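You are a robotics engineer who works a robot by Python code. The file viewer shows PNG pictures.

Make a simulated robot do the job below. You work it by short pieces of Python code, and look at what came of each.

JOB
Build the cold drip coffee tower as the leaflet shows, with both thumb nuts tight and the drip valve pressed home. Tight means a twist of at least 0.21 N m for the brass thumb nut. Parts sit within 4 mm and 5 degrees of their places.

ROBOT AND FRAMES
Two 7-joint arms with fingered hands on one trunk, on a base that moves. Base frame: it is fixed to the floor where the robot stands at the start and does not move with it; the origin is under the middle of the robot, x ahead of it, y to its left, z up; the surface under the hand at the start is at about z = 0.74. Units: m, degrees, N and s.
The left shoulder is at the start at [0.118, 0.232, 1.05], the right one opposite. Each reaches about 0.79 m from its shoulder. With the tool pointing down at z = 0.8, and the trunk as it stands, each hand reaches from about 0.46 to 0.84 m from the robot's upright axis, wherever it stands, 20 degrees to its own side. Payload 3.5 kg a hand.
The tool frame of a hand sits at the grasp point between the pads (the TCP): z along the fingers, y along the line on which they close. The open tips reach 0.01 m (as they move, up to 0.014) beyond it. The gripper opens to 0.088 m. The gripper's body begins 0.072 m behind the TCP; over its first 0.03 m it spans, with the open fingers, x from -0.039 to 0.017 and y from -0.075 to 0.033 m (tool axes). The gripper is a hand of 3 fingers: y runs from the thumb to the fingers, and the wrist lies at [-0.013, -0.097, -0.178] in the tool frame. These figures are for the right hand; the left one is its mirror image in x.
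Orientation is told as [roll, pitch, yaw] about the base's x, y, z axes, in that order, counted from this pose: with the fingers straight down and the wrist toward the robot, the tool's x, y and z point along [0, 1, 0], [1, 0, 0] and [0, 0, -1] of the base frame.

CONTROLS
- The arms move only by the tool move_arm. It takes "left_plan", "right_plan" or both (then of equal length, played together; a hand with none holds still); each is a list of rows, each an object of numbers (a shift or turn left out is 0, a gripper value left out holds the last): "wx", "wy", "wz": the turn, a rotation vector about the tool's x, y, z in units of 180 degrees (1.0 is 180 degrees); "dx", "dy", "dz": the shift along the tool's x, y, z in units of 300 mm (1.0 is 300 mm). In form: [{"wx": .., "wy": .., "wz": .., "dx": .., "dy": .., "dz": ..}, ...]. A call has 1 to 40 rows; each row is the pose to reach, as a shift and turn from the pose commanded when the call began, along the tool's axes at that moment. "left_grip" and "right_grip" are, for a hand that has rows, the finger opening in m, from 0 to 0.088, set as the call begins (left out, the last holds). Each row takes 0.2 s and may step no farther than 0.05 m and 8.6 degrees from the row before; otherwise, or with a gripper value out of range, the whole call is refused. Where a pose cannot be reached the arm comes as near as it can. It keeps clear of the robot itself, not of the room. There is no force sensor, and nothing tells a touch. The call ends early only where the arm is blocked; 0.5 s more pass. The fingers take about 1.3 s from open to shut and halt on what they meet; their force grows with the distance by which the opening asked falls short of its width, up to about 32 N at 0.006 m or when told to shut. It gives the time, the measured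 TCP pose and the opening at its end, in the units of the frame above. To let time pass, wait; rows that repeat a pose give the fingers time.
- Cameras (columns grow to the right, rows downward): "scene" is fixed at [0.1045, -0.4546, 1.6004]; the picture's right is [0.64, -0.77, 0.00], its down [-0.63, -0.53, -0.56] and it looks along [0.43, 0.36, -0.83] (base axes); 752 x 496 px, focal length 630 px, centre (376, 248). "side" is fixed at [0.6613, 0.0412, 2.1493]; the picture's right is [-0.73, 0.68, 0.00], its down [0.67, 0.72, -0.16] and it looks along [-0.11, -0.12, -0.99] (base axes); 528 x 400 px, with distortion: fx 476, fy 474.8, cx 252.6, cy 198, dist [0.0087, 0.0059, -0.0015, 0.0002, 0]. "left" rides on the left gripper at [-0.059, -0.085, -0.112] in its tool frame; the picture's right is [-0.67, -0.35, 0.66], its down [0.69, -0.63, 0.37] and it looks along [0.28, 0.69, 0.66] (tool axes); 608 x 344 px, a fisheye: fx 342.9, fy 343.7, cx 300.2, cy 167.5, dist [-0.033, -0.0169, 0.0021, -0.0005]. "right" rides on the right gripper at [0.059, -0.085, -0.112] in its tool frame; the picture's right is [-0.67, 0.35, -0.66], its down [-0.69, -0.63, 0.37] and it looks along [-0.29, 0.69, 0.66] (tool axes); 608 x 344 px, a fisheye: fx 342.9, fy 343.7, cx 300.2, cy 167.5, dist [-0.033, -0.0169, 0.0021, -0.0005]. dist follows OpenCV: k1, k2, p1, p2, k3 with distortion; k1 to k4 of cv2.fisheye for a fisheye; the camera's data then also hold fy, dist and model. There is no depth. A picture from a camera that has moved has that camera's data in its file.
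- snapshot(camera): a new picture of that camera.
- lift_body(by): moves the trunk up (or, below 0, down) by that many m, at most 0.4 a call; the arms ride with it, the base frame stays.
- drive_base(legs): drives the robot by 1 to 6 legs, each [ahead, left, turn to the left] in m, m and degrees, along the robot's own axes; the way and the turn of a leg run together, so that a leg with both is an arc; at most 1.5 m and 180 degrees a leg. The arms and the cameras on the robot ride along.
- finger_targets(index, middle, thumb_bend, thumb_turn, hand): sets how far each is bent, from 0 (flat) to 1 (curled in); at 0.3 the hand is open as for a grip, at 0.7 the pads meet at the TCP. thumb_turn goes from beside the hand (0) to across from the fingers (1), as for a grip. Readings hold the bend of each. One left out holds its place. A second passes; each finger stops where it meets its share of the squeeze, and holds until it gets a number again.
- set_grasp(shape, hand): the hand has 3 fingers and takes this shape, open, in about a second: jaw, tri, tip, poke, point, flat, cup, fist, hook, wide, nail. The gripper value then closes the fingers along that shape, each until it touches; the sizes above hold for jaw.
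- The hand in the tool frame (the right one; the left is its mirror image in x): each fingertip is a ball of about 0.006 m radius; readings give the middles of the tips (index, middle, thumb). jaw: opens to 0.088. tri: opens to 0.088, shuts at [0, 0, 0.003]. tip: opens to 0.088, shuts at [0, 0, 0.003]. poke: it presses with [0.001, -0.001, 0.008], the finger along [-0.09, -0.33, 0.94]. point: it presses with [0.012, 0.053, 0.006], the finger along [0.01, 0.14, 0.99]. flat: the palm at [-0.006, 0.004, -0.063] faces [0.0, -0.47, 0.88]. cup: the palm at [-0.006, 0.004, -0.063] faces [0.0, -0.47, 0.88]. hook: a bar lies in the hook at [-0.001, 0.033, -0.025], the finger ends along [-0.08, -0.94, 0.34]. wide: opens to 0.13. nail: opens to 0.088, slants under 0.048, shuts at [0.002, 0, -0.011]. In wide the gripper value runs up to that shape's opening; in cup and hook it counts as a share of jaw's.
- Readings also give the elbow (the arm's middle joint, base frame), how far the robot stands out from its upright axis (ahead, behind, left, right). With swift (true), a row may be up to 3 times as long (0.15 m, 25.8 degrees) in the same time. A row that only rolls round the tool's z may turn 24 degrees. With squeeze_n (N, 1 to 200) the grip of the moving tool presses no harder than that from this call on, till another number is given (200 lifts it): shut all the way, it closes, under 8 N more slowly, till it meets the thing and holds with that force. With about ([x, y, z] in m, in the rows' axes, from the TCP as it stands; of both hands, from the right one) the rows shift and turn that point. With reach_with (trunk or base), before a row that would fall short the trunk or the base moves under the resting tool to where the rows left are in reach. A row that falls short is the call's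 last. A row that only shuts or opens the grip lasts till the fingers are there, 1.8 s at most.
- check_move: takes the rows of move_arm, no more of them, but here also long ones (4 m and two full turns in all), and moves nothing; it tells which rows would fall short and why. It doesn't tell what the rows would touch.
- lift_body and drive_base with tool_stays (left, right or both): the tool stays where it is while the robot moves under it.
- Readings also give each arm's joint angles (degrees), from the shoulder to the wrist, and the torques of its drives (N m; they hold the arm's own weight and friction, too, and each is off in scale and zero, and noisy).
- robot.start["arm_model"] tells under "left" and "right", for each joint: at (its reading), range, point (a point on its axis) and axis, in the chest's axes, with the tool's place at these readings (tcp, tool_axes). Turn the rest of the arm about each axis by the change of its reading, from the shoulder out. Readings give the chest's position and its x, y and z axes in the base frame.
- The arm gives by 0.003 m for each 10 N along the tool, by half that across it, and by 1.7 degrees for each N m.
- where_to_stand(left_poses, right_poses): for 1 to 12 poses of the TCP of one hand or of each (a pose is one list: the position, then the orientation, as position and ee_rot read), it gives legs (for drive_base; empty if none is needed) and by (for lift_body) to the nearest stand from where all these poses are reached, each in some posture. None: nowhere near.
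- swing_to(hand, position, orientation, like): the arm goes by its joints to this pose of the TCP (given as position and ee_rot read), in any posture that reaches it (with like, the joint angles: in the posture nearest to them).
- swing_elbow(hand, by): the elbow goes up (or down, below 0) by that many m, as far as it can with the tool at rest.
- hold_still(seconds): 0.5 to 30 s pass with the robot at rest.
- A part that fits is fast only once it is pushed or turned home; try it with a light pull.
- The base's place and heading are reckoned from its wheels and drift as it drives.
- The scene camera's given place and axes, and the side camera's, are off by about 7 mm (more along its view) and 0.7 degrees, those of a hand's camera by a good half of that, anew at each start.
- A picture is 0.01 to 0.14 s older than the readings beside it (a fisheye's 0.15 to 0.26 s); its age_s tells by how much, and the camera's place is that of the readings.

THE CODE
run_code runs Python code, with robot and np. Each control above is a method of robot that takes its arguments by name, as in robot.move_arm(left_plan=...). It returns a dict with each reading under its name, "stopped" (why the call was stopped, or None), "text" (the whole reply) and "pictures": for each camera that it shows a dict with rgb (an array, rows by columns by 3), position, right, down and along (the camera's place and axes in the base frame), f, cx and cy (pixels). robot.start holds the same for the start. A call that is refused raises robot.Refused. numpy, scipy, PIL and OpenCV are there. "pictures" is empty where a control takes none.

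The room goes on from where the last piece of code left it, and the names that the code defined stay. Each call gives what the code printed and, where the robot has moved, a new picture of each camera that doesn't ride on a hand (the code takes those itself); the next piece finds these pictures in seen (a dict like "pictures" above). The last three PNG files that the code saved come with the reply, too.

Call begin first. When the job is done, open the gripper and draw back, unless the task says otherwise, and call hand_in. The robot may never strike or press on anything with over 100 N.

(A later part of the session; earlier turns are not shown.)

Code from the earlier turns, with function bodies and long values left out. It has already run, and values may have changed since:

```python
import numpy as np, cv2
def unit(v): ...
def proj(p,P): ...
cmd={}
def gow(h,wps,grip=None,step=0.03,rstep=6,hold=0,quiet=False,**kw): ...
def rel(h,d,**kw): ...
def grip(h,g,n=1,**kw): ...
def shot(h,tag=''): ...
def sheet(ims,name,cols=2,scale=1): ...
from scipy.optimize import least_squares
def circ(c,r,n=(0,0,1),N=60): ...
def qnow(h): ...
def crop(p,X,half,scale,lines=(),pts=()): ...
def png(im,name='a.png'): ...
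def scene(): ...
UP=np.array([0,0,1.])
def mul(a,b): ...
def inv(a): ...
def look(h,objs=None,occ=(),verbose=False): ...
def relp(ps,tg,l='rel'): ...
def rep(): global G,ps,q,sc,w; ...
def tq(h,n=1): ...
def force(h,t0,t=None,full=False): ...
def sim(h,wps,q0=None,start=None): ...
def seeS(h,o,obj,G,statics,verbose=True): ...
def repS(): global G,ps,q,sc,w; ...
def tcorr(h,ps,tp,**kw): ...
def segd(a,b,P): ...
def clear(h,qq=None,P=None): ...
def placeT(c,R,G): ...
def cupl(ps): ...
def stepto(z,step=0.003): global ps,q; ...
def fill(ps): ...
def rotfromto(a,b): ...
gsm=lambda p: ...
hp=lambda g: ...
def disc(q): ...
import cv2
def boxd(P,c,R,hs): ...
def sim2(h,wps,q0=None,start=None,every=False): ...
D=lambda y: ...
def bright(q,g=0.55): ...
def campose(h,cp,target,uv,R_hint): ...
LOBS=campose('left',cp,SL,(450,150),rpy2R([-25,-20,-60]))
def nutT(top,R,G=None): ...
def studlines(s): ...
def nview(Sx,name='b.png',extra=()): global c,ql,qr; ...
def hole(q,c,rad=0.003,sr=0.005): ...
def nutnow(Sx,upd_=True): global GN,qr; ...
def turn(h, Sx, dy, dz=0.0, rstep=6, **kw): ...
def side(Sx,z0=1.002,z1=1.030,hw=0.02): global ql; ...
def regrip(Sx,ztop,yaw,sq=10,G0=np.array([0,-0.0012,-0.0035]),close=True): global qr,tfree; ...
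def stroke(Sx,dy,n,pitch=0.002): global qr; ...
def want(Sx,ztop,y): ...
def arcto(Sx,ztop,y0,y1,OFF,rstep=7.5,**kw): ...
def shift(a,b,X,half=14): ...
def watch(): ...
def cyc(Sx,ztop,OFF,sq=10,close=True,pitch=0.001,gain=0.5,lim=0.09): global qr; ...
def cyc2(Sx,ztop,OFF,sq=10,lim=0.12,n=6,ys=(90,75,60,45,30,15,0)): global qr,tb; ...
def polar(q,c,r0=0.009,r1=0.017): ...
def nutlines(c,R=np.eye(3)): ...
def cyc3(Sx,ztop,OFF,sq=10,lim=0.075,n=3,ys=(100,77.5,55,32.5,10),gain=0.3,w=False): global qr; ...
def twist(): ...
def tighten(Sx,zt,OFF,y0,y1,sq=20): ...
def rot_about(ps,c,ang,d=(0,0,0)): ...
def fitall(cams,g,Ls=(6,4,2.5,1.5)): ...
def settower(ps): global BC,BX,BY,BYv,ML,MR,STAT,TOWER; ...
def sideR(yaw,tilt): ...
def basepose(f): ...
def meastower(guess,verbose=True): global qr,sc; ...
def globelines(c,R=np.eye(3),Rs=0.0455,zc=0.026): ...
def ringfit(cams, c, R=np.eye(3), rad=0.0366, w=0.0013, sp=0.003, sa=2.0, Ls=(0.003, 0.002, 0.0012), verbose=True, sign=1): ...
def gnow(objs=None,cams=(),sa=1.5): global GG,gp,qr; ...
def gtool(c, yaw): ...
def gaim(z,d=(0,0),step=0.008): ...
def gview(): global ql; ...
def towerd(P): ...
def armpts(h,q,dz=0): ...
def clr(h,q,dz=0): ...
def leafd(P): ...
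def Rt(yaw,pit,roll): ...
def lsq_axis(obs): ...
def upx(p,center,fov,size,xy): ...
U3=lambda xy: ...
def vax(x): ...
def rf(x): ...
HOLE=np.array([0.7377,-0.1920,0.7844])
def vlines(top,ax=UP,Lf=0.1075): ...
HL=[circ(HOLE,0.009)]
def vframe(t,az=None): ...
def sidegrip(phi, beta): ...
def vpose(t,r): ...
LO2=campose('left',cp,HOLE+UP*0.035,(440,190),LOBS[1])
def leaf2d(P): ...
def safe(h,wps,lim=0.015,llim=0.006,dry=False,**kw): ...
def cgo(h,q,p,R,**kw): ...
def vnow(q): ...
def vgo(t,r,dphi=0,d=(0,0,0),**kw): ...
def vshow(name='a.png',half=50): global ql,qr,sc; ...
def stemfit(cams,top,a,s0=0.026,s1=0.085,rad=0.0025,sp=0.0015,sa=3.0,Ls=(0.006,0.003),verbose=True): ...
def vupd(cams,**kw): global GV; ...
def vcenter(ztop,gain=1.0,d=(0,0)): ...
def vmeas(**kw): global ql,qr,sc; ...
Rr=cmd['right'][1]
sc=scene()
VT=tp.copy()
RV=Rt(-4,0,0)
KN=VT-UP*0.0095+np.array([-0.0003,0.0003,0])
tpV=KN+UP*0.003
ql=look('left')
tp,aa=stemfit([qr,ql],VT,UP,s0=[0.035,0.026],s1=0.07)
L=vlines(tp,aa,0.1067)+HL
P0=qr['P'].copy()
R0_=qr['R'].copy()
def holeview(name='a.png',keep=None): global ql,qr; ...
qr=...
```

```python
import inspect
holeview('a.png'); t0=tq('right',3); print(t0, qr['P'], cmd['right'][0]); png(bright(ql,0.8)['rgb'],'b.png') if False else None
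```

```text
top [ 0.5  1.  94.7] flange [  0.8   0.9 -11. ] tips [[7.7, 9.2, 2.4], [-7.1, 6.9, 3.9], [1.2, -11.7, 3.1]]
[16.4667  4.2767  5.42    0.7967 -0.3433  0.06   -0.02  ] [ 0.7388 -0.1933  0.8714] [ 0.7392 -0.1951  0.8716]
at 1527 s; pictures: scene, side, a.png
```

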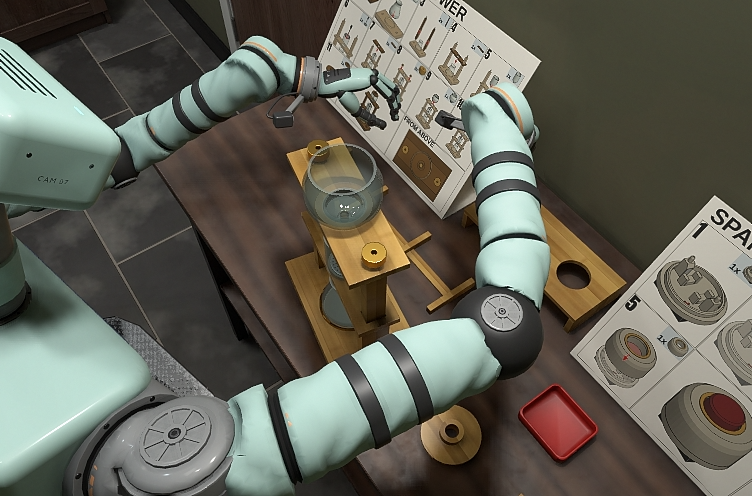

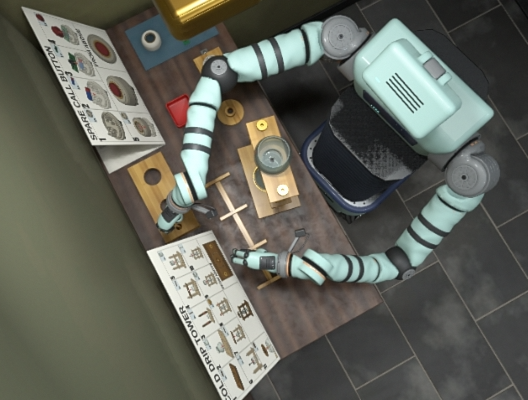

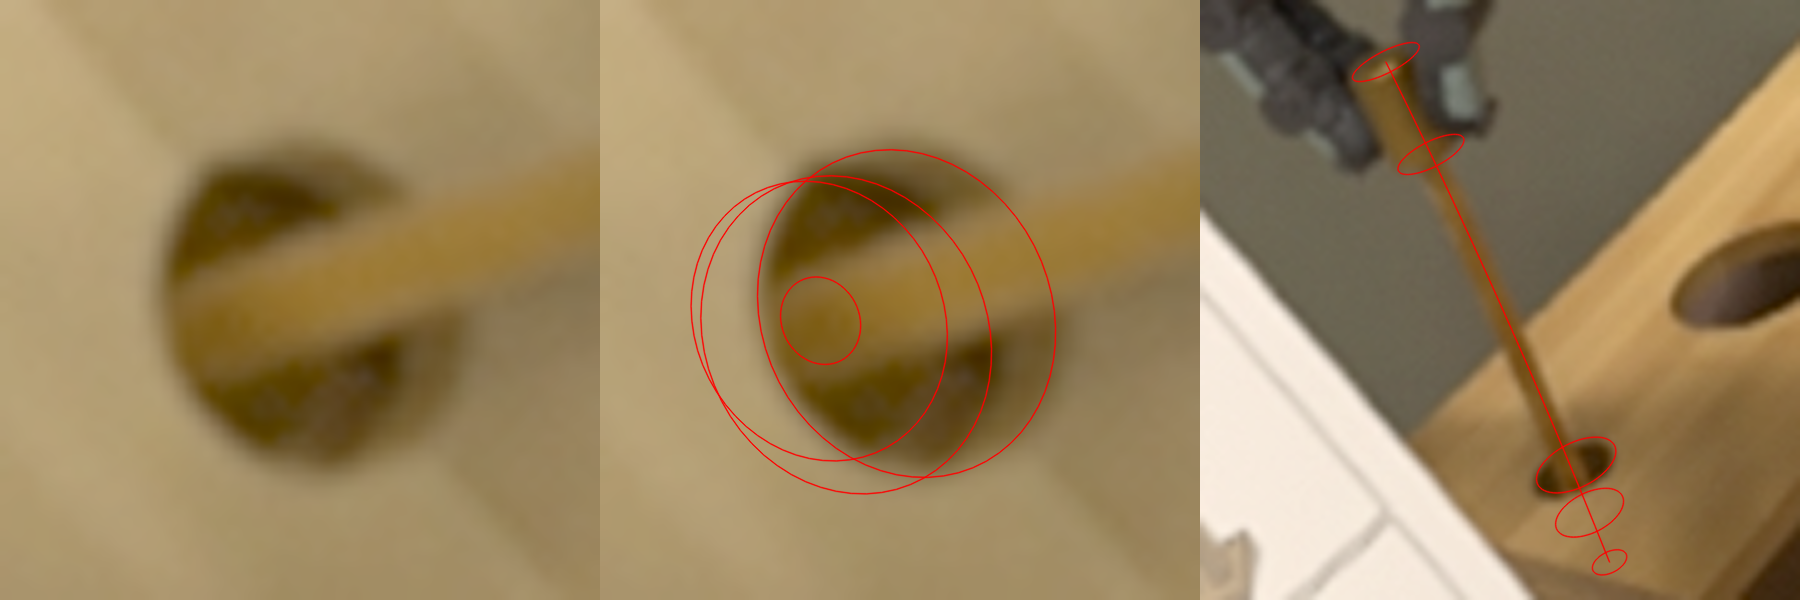

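```python
ims=[]
def rise(dz,off=(0,0)):
    global qr
    cgo('right',qr,P0+np.array([off[0],off[1],dz]),R0_,quiet=True)
    t=tq('right',2); qr=look('right'); c_,F=vnow(qr); a=F[:,2]; fl=c_-a*0.1057
    f=force('right',t0,t)
    print('dz',dz,'top',((c_-HOLE)*1000).round(1),'flange',((fl-HOLE)*1000).round(1),'F',f,'tips',(qr['tips']*1000).round(1).tolist())
    L=[circ(HOLE,0.009)]
    ims.append(crop(bright(qr,0.5),HOLE,25,8,lines=[circ(fl,0.008,a)]))
    return f
print(((qr['P']-P0)*1000).round(1))
for dz in [0.0203,0.0218,0.0233]:
    f=rise(dz,(0.0,0.0005))
    if f[2]<-3: break
sheet(ims,'a.png',cols=3)
```

```text
[ 0.3  1.3 18.8]
   sim tower 0.046 leaf 0.019 low 0.868 e 0.0001 q [ 98.  51. -71.  68.  86. -76.  70.] now {'fore': 0.047, 'hand': 0.123, 'cam': 0.126, 'up': 0.075}
dz 0.0203 top [-0.1 -0.3 95.5] flange [ -0.8  -0.8 -10.2] F [-0.2 -0.   0.2] tips [[7.7, 9.2, 2.4], [-7.1, 6.9, 3.9], [0.0, -12.0, 2.1]]
   sim tower 0.047 leaf 0.019 low 0.870 e 0.0001 q [ 98.  51. -71.  69.  85. -76.  71.] now {'fore': 0.048, 'hand': 0.123, 'cam': 0.127, 'up': 0.076}
dz 0.0218 top [ 0.1  0.7 97.2] flange [-0.2  0.8 -8.5] F [-1.   0.2 -4.2] tips [[7.7, 9.2, 2.4], [-7.1, 6.9, 3.9], [0.0, -12.8, 2.4]]
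at 1530 s; pictures: scene, side, a.png
```

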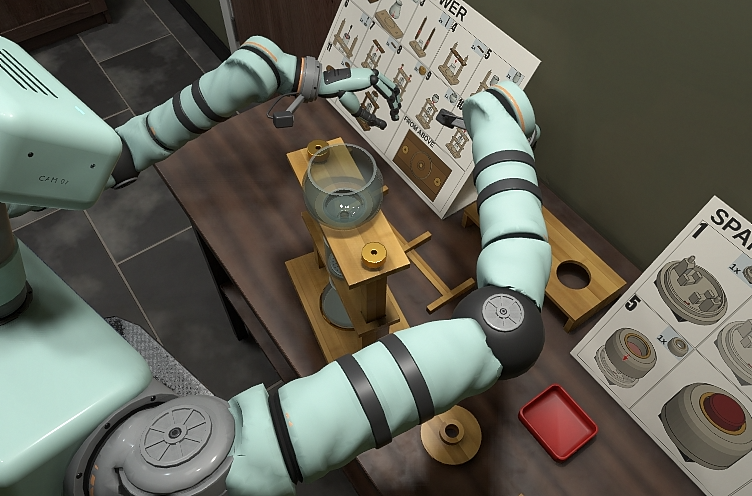

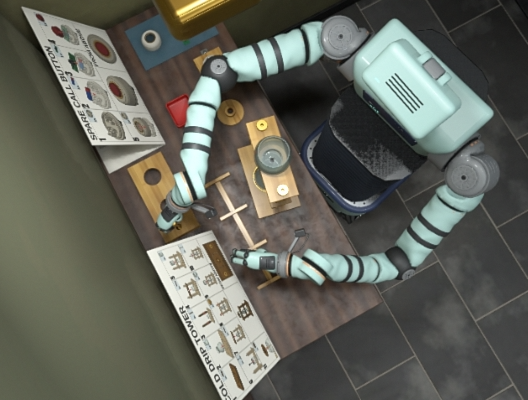

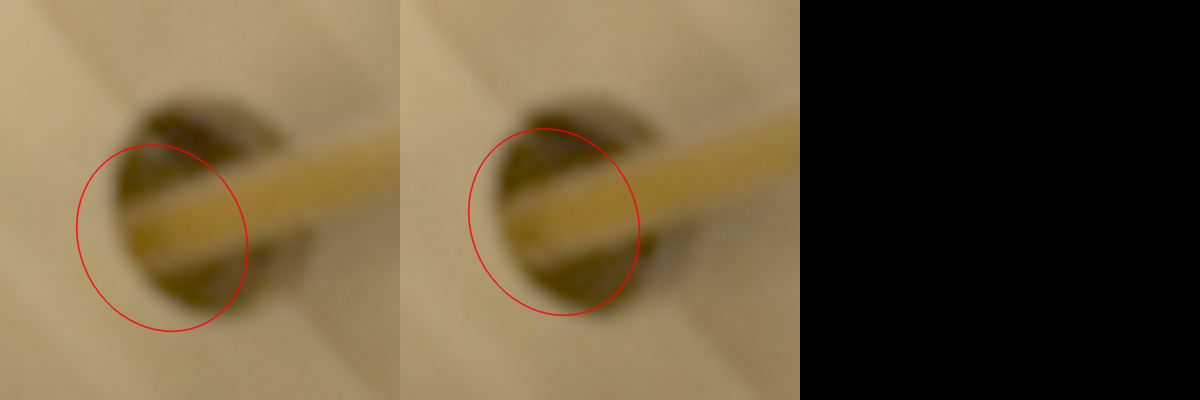

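```python
def bigview(name='a.png'):
    qs=[look('right') for i in range(1)]
    q=dict(qs[0]); 
    acc=np.mean([shot('right')['rgb'].astype(float) for i in range(6)],0)
    q['rgb']=np.clip(255*(acc/255)**0.5,0,255).astype(np.uint8)
    c_,F=vnow(q); a=F[:,2]; fl=c_-a*0.1057
    q2=dict(q); q2['rgb']=np.clip(acc*4,0,255).astype(np.uint8)
    sheet([crop(q,HOLE,20,15),crop(q2,HOLE,20,15),crop(q,HOLE,20,15,lines=[circ(HOLE,0.009),circ(HOLE-UP*0.008,0.009),circ(fl,0.008,a),circ(fl,0.0025,a),np.array([HOLE,HOLE+[0.004,0,0]]),np.array([HOLE,HOLE+[0,0.008,0]])])],name,cols=3)
    return q
q=bigview(); print(q['position'])
```

```text
[ 0.6563 -0.1296  0.9871]
at 1534 s; pictures: scene, side, a.png
```

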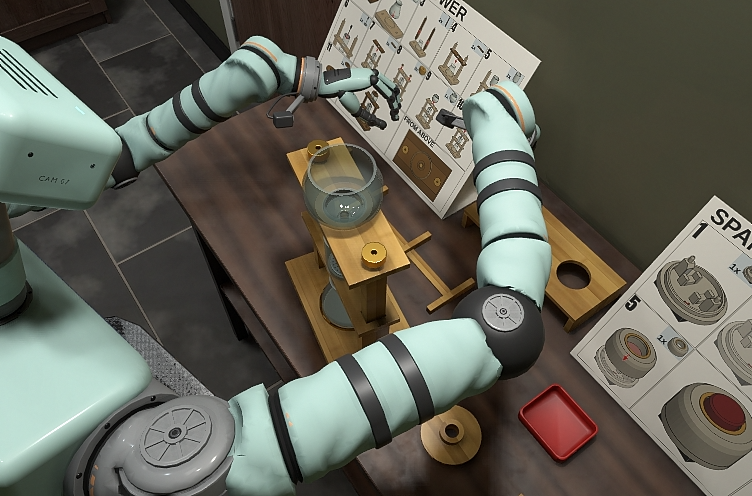

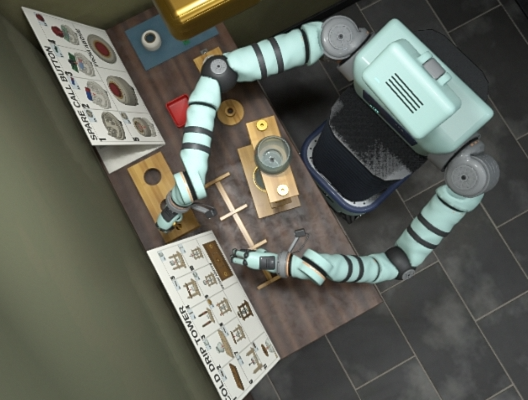

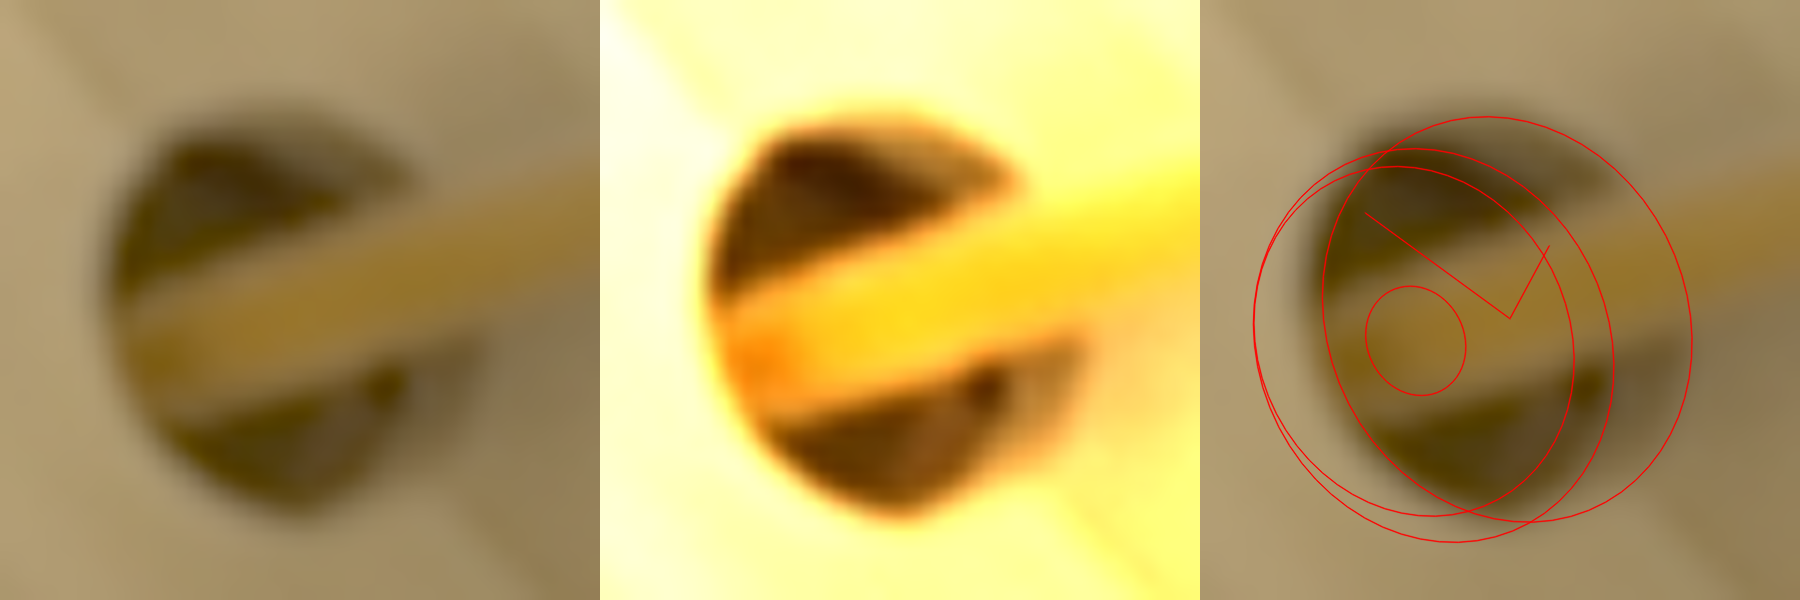

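```python
ims=[]
f=rise(0.0203,(0.0010,0.0007))
q=bigview()
```

```text
sim tower 0.046 leaf 0.019 low 0.869 e 0.0002 q [ 98.  51. -71.  68.  85. -76.  70.] now {'fore': 0.048, 'hand': 0.123, 'cam': 0.127, 'up': 0.077}
dz 0.0203 top [ 1.3  0.3 96.6] flange [ 1.2  0.3 -9.1] F [-0.3  0.1 -1.3] tips [[7.7, 9.2, 2.4], [-7.1, 6.9, 3.9], [0.0, -12.8, 2.4]]
at 1540 s; pictures: scene, side, a.png
```

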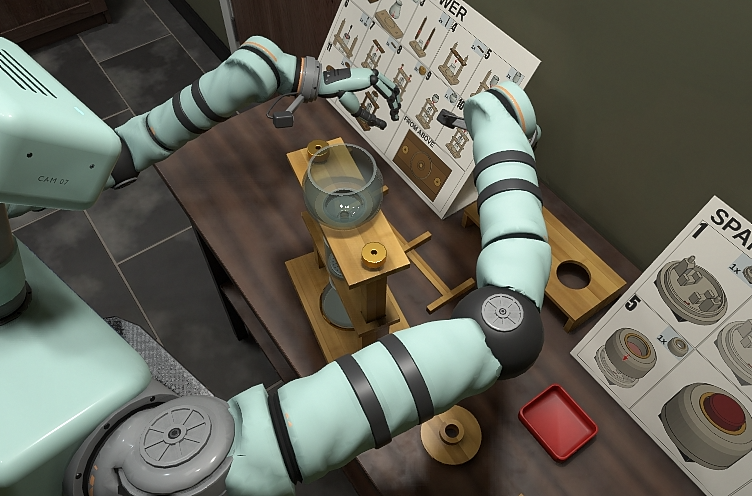

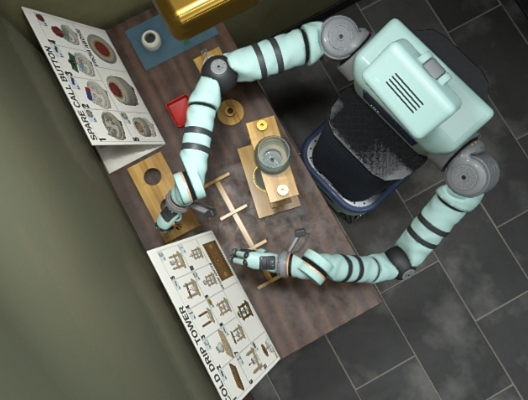

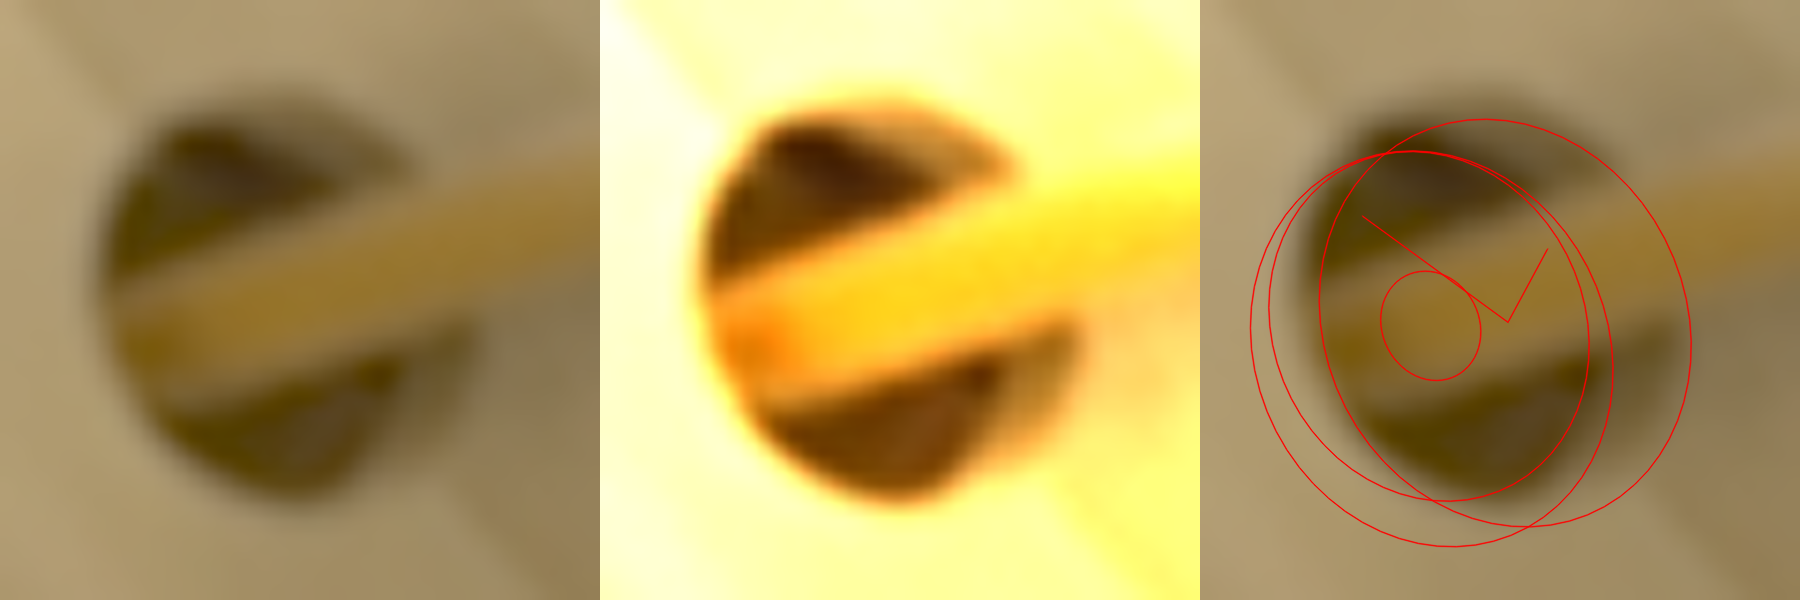

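```python
ims=[]
f=rise(0.0195,(0.0021,0.0008))
q=bigview()
```

```text
sim tower 0.045 leaf 0.019 low 0.868 e 0.0002 q [ 98.  51. -71.  68.  85. -76.  70.] now {'fore': 0.048, 'hand': 0.124, 'cam': 0.127, 'up': 0.076}
dz 0.0195 top [ 0.6 -0.8 95.2] flange [  0.5  -0.7 -10.5] F [ 0.5  0.1 -0.4] tips [[7.7, 9.2, 2.4], [-7.3, 6.8, 2.1], [0.0, -12.8, 2.4]]
at 1545 s; pictures: scene, side, a.png
```

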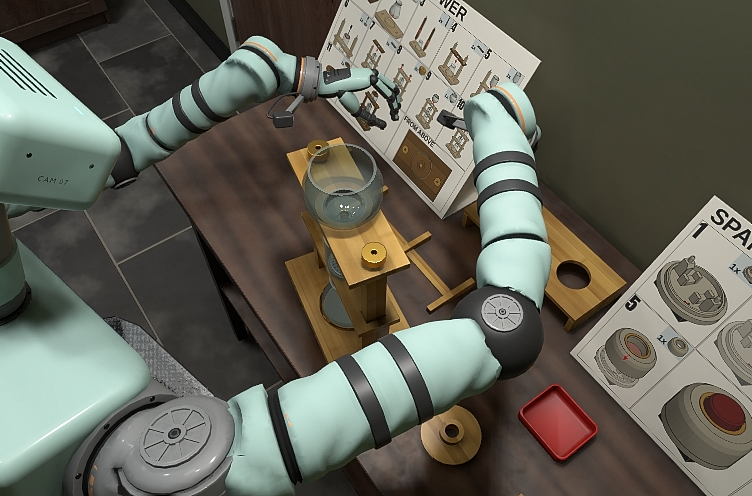

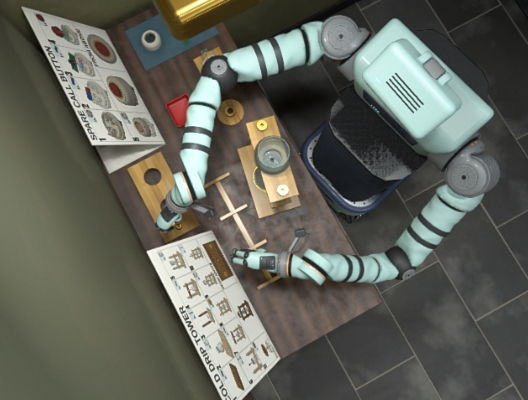

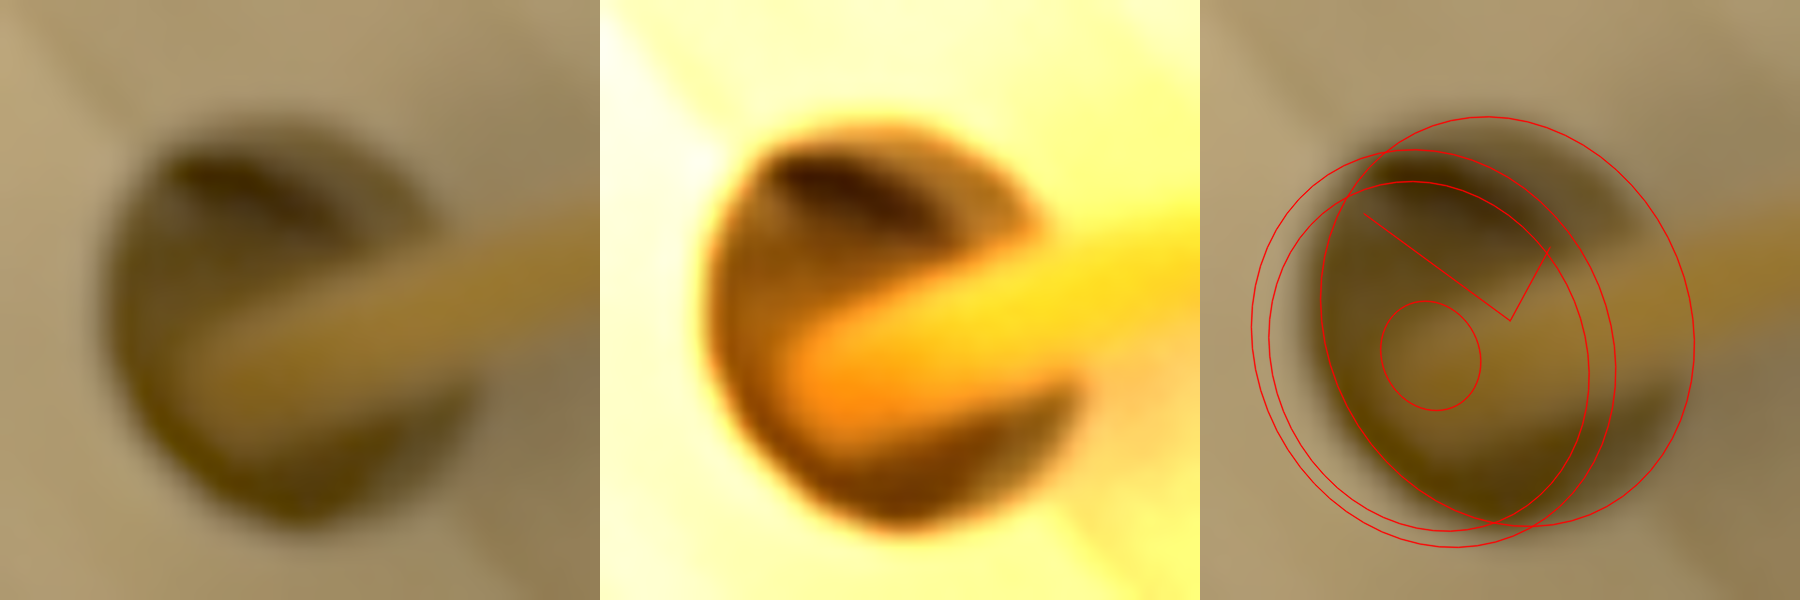

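```python
def avgshot(h,n=4,g=0.5):
    q=dict(look(h)); acc=np.mean([q['rgb'].astype(float)]+[shot(h)['rgb'].astype(float) for i in range(n-1)],0)
    q['lin']=acc; q['rgb']=np.clip(255*(acc/255)**g,0,255).astype(np.uint8); return q
def holefit(q,c,rad=0.009):
    g=np.sqrt(q['lin'].sum(2)).astype(np.float32); c=c.copy()
    for it in range(3):
        an=np.radians(np.arange(0,360,6)); u=np.c_[np.cos(an),np.sin(an),0*an]; rr=np.arange(rad-0.002,rad+0.002,0.0001)
        uv=proj(q,c+u[:,None]*rr[None,:,None]).astype(np.float32); pr=cv2.remap(g,uv[...,0],uv[...,1],cv2.INTER_CUBIC)
        d=pr[:,8:]-pr[:,:-8]; j=d.argmax(1); w=d.max(1); r=rr[j+4]
        away=unit(np.r_[(c-q['position'])[:2],0]); ok=(w>0.8)&(u@away<0.75)&(j>0)&(j<d.shape[1]-1)
        A=u[ok,:2]; W=np.sqrt(w[ok]); x=least_squares(lambda x:(A@x-(r[ok]-rad)*1000)*W,[0,0],loss='soft_l1',f_scale=0.3).x
        c[:2]+=x/1000
    return c
def bigview(name='a.png',show=True):
    global qr
    q=avgshot('right'); qr=q; H=holefit(q,HOLE)
    c_,F=vnow(q); a=F[:,2]; fl=c_-a*0.1057; zf=fl[2]-HOLE[2]
    C=H+UP*zf
    grid=[np.array([C+[i*0.001,-0.003,0],C+[i*0.001,0.003,0]]) for i in (-2,0,2)]+[np.array([C+[-0.003,i*0.001,0],C+[0.003,i*0.001,0]]) for i in (-2,0,2)]
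    q2=dict(q); q2['rgb']=np.clip(q['lin']*3,0,255).astype(np.uint8)
    ims=[crop(q2,H,20,15),crop(q2,H,20,15,lines=[circ(H,0.009),circ(H-UP*0.008,0.009),circ(C,0.008),circ(C,0.0025)]),crop(q2,H,20,15,lines=grid)]
    print('H-HOLE',((H-HOLE)*1000).round(1),'model flange rel H',((fl-H)*1000).round(1),'top',((c_-H)*1000).round(1),'tips',(q['tips']*1000).round(1).tolist())
    if show: sheet(ims,name,cols=3)
    return ims
def nud(dx,dy,dz):
    safe('right',[(cmd['right'][0]+np.array([dx,dy,dz])/1000,None)],quiet=True)
    print('F',force('right',t0,tq('right',2)))
i0=bigview(show=False)
nud(0,2.0,0)
i1=bigview(show=False); sheet(i0+i1,'a.png',cols=3)
```

```text
H-HOLE [-0.5  0.6  0. ] model flange rel H [  1.1  -1.3 -10.5] top [ 1.1 -1.4 95.2] tips [[7.7, 9.2, 2.4], [-8.3, 6.7, 2.3], [0.1, -10.8, 3.3]]
   sim tower 0.044 leaf 0.017 low 0.868 e 0.0001 q [ 98.  50. -71.  68.  85. -76.  70.] now {'fore': 0.046, 'hand': 0.123, 'cam': 0.127, 'up': 0.075}
F [ 0.3  0.  -0.1]
H-HOLE [-0.2  1.5  0. ] model flange rel H [  1.7   0.5 -10.8] top [ 1.9  0.3 94.9] tips [[7.7, 9.2, 2.4], [-8.3, 6.7, 2.3], [-0.3, -11.0, 2.6]]
at 1551 s; pictures: scene, side, a.png
```

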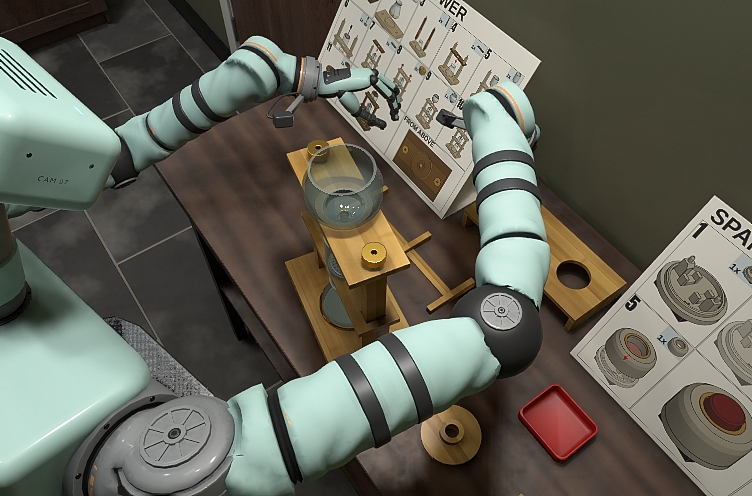

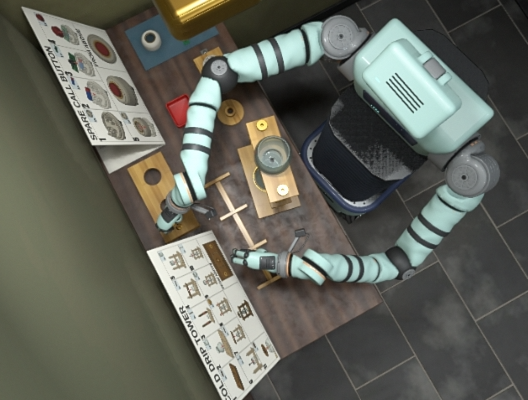

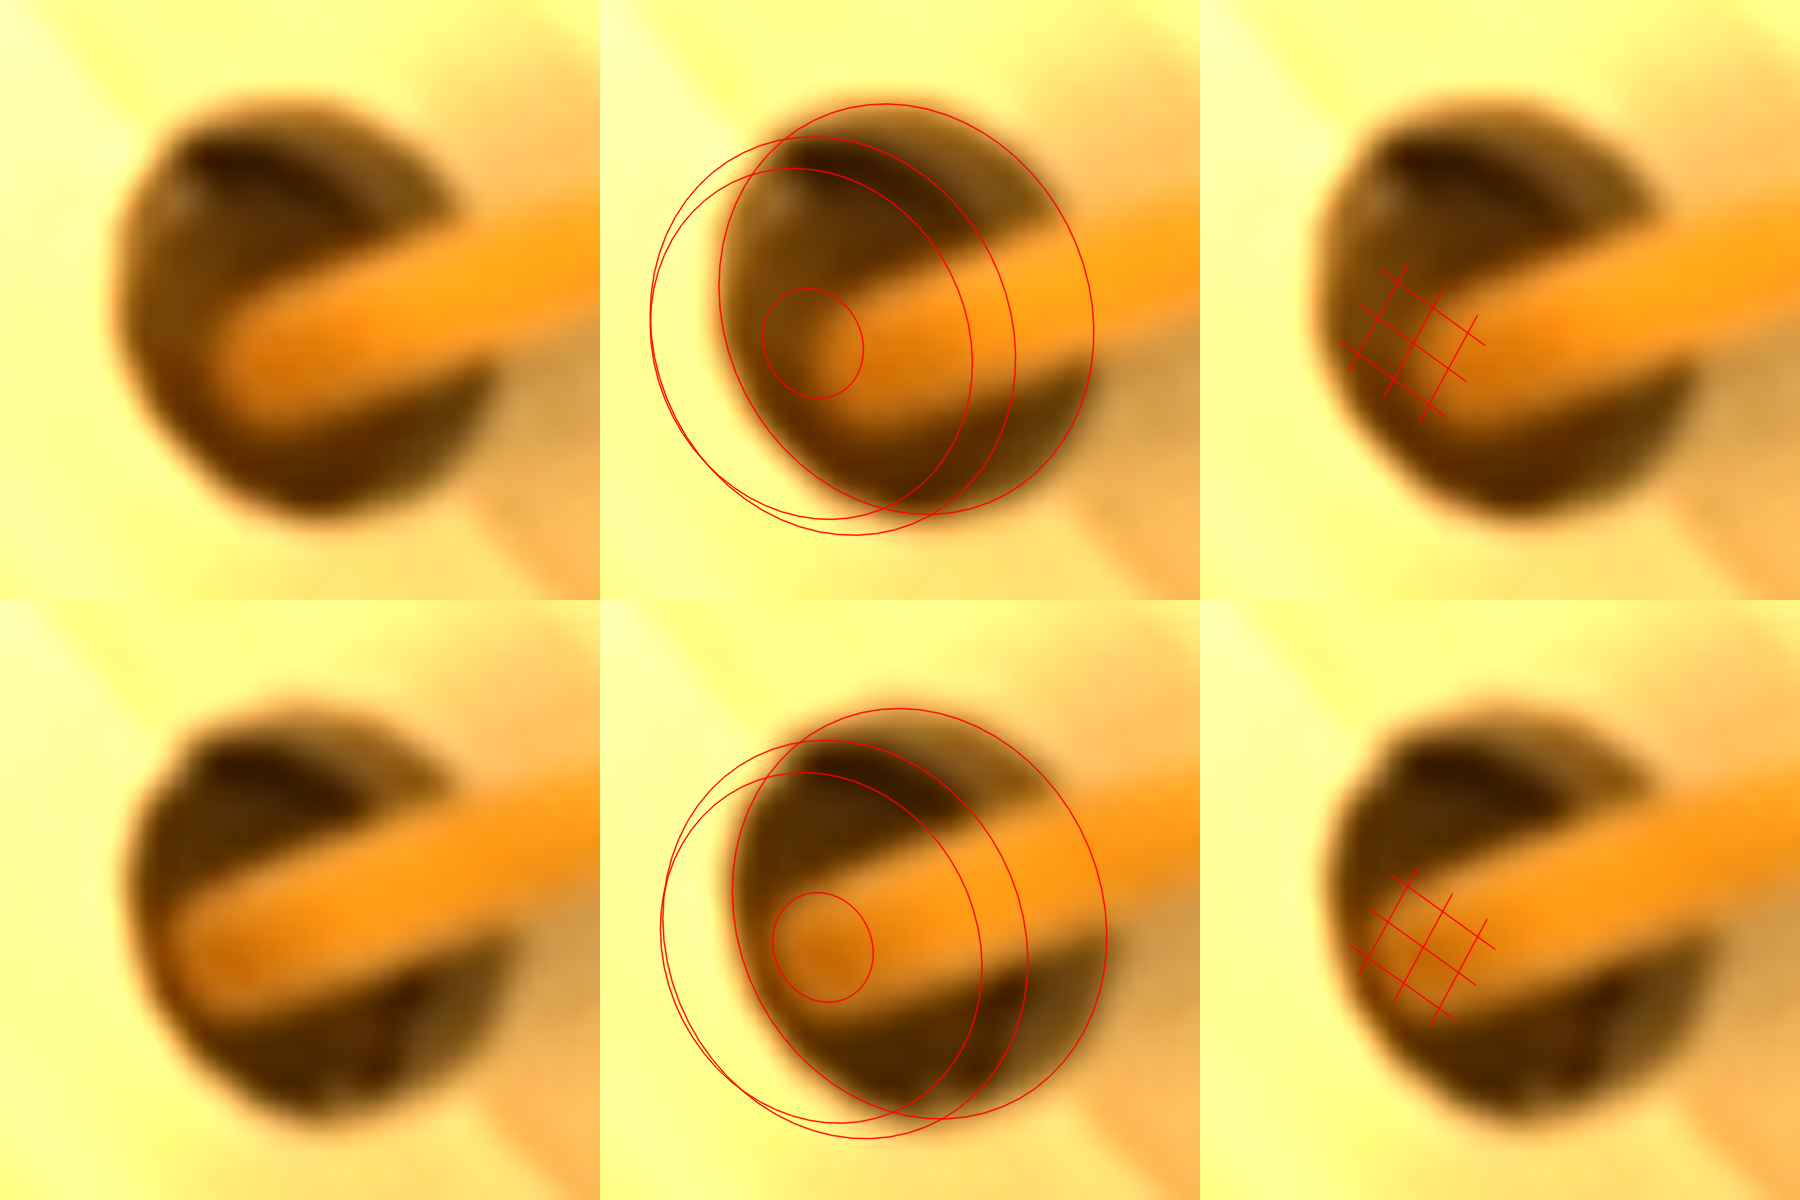

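```python
nud(0.2,0.2,4.2)
i1=bigview()
```

```text
sim tower 0.045 leaf 0.016 low 0.872 e 0.0001 q [ 99.  50. -71.  68.  85. -76.  70.] now {'fore': 0.047, 'hand': 0.124, 'cam': 0.127, 'up': 0.075}
F [ 0.5 -0.2 -0.6]
H-HOLE [1.3 0.4 0. ] model flange rel H [ 1.7  1.8 -5.5] top [  1.8   1.8 100.2] tips [[7.7, 9.2, 2.4], [-8.3, 6.7, 2.3], [0.8, -10.3, 1.4]]
at 1554 s; pictures: scene, side, a.png
```

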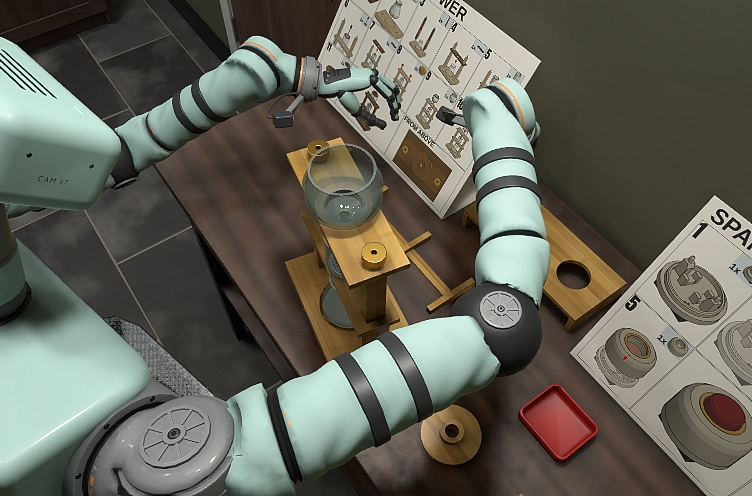

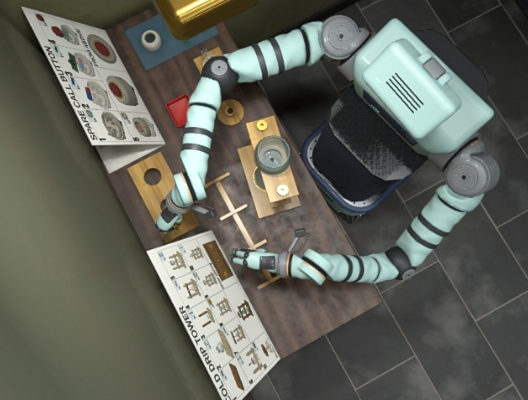

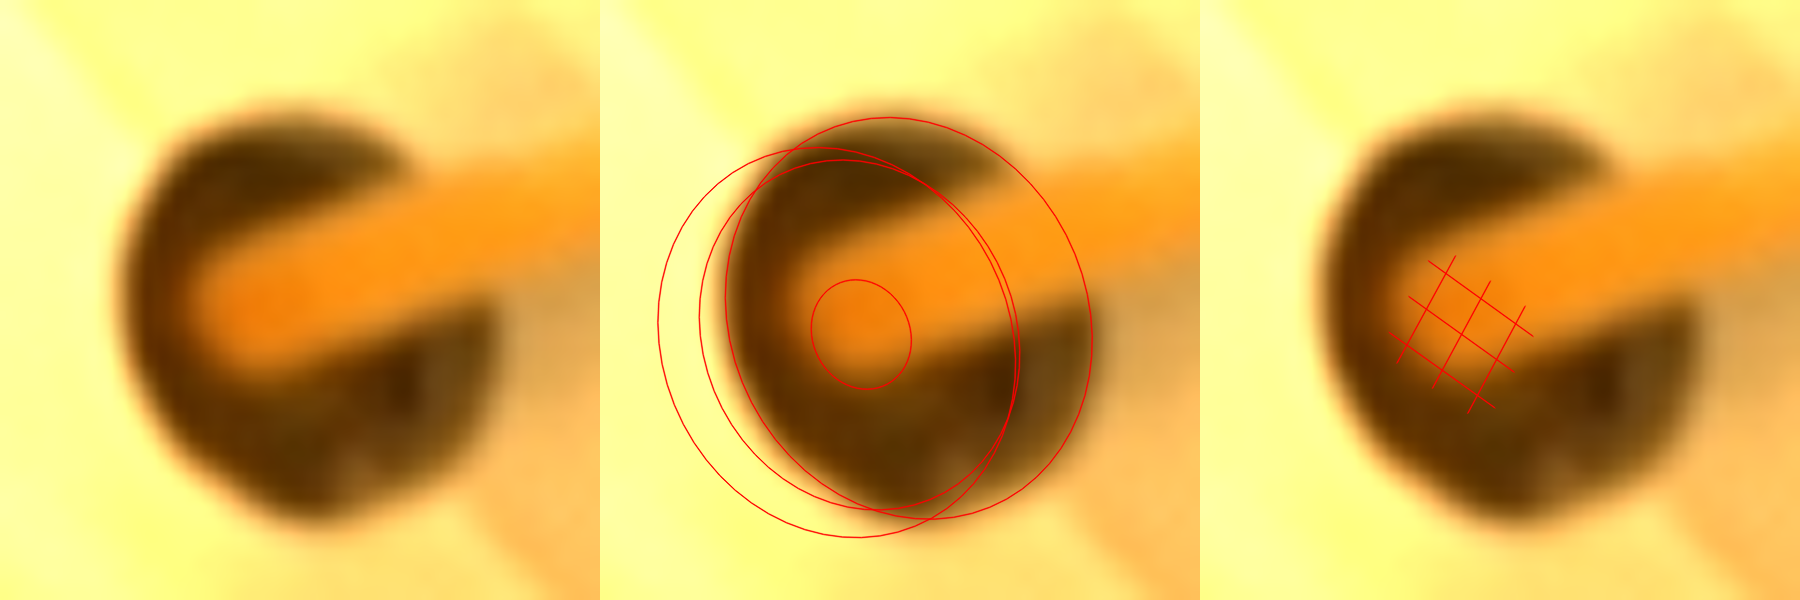

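```python
def nud(dx,dy,dz):
    safe('right',[(cmd['right'][0]+np.array([dx,dy,dz])/1000,None)],quiet=True)
    f=force('right',t0,tq('right',2)); print('F',f); return f
for d in [(-0.8,-0.7,3),(0,0,3),(0,0,4),(0,0,6),(0,0,8)]:
    f=nud(*d)
    if f[2]<-3: break
holeview()
```

```text
sim tower 0.046 leaf 0.017 low 0.875 e 0.0001 q [ 99.  51. -70.  68.  85. -77.  70.] now {'fore': 0.048, 'hand': 0.123, 'cam': 0.126, 'up': 0.075}
F [-0.2 -0.2  0. ]
   sim tower 0.047 leaf 0.017 low 0.878 e 0.0001 q [ 99.  51. -70.  68.  86. -77.  70.] now {'fore': 0.049, 'hand': 0.122, 'cam': 0.126, 'up': 0.077}
F [ 0.3  0.1 -0. ]
   sim tower 0.048 leaf 0.017 low 0.882 e 0.0001 q [100.  51. -70.  68.  86. -77.  70.] now {'fore': 0.05, 'hand': 0.122, 'cam': 0.125, 'up': 0.077}
F [ 0.1  0.  -0.1]
   sim tower 0.050 leaf 0.017 low 0.888 e 0.0001 q [100.  51. -70.  68.  87. -78.  70.] now {'fore': 0.052, 'hand': 0.123, 'cam': 0.126, 'up': 0.077}
F [ 0.1 -0.  -0.1]
   sim tower 0.052 leaf 0.018 low 0.896 e 0.0001 q [101.  51. -70.  67.  88. -79.  70.] now {'fore': 0.054, 'hand': 0.122, 'cam': 0.126, 'up': 0.078}
F [-0.6 -0.   0.6]
top [  1.5   1.5 124.3] flange [ 1.3  1.6 18.6] tips [[7.7, 9.2, 2.4], [-8.3, 6.7, 2.3], [-0.4, -11.0, 2.4]]
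at 1563 s; pictures: scene, side, a.png
```

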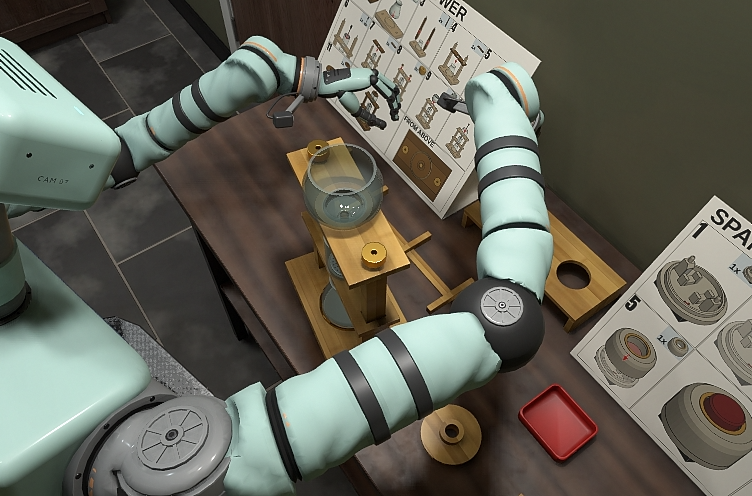

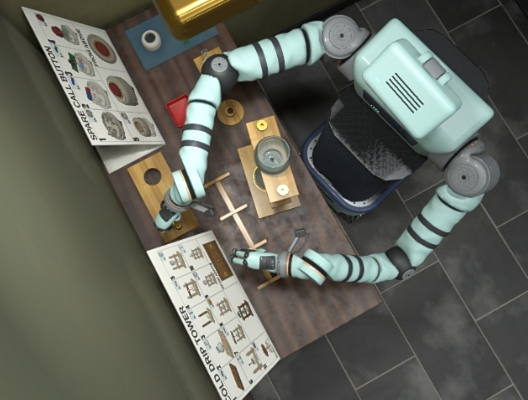

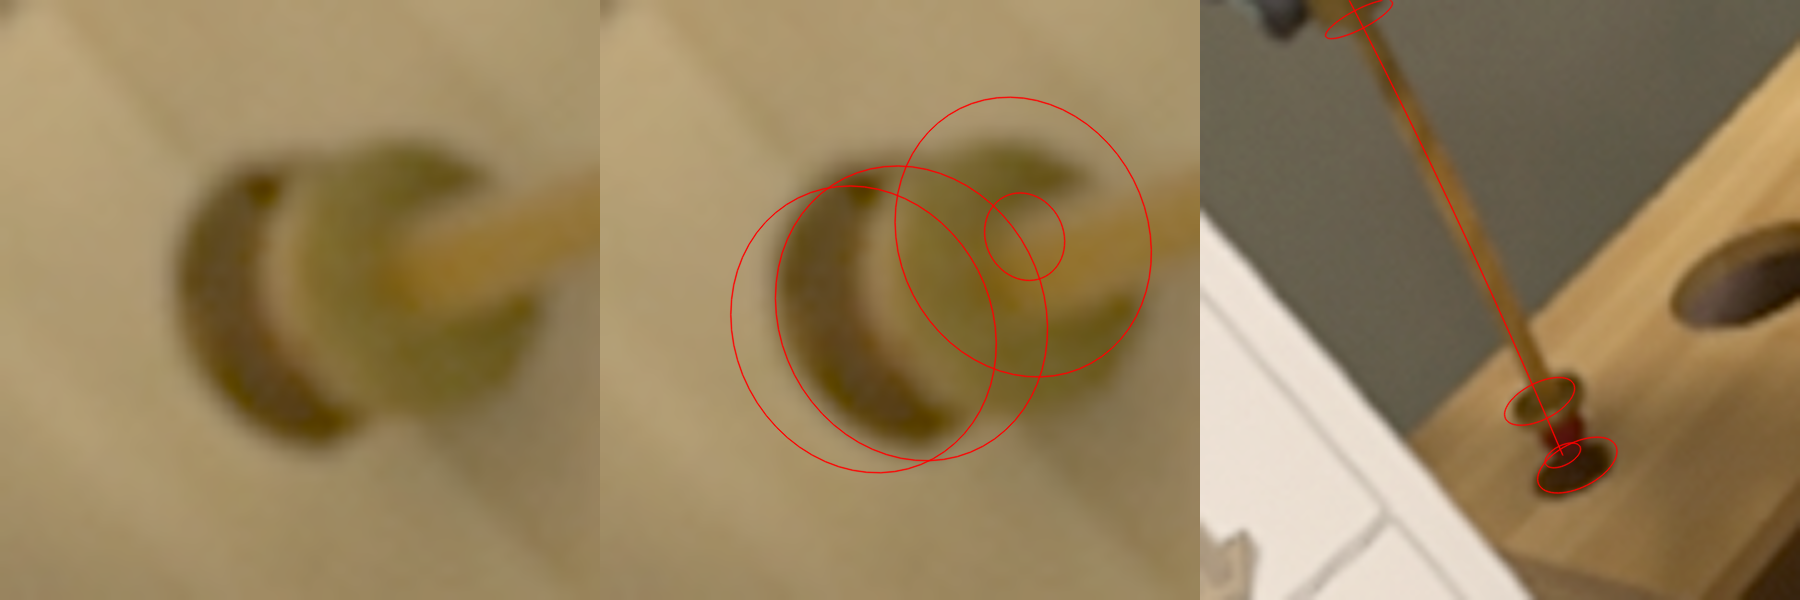

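```python
safe('right',[(cmd['right'][0]+[0,-0.003,0.015],None),(cmd['right'][0]+[-0.01,-0.03,0.04],None)],step=0.01)
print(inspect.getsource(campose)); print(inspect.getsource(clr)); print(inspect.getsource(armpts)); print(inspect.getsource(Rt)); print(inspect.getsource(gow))
print(LO2,LOBS,cmd['left'],qnow('left'))
d=shot('left'); png(d['rgb'],'b.png')
```

```text
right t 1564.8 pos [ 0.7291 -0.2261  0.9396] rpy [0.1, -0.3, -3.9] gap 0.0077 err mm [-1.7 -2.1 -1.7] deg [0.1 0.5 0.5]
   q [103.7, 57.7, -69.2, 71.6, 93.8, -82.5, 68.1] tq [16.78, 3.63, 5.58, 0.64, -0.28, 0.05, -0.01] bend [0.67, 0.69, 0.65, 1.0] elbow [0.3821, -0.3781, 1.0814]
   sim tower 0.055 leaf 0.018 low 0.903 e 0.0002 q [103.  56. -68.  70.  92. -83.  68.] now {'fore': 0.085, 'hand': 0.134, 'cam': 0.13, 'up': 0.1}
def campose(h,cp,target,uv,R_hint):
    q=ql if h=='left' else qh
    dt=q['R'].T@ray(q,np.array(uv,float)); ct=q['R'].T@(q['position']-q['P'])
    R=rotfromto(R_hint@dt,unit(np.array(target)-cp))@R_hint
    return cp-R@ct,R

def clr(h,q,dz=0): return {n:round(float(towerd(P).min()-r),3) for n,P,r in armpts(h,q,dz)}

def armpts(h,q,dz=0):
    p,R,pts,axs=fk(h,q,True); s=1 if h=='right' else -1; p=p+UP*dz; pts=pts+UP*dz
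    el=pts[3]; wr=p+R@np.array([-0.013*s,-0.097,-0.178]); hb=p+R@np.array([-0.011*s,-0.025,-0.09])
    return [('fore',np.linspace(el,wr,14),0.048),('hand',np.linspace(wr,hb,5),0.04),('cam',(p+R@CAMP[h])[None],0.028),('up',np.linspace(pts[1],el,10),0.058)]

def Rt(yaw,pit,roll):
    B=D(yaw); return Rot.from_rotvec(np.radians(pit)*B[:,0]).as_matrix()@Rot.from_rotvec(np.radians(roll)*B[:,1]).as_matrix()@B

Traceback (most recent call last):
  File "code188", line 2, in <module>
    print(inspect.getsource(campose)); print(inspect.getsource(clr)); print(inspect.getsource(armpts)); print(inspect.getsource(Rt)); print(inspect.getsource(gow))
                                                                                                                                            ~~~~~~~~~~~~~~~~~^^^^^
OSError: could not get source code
at 1565 s; pictures: scene, side
```

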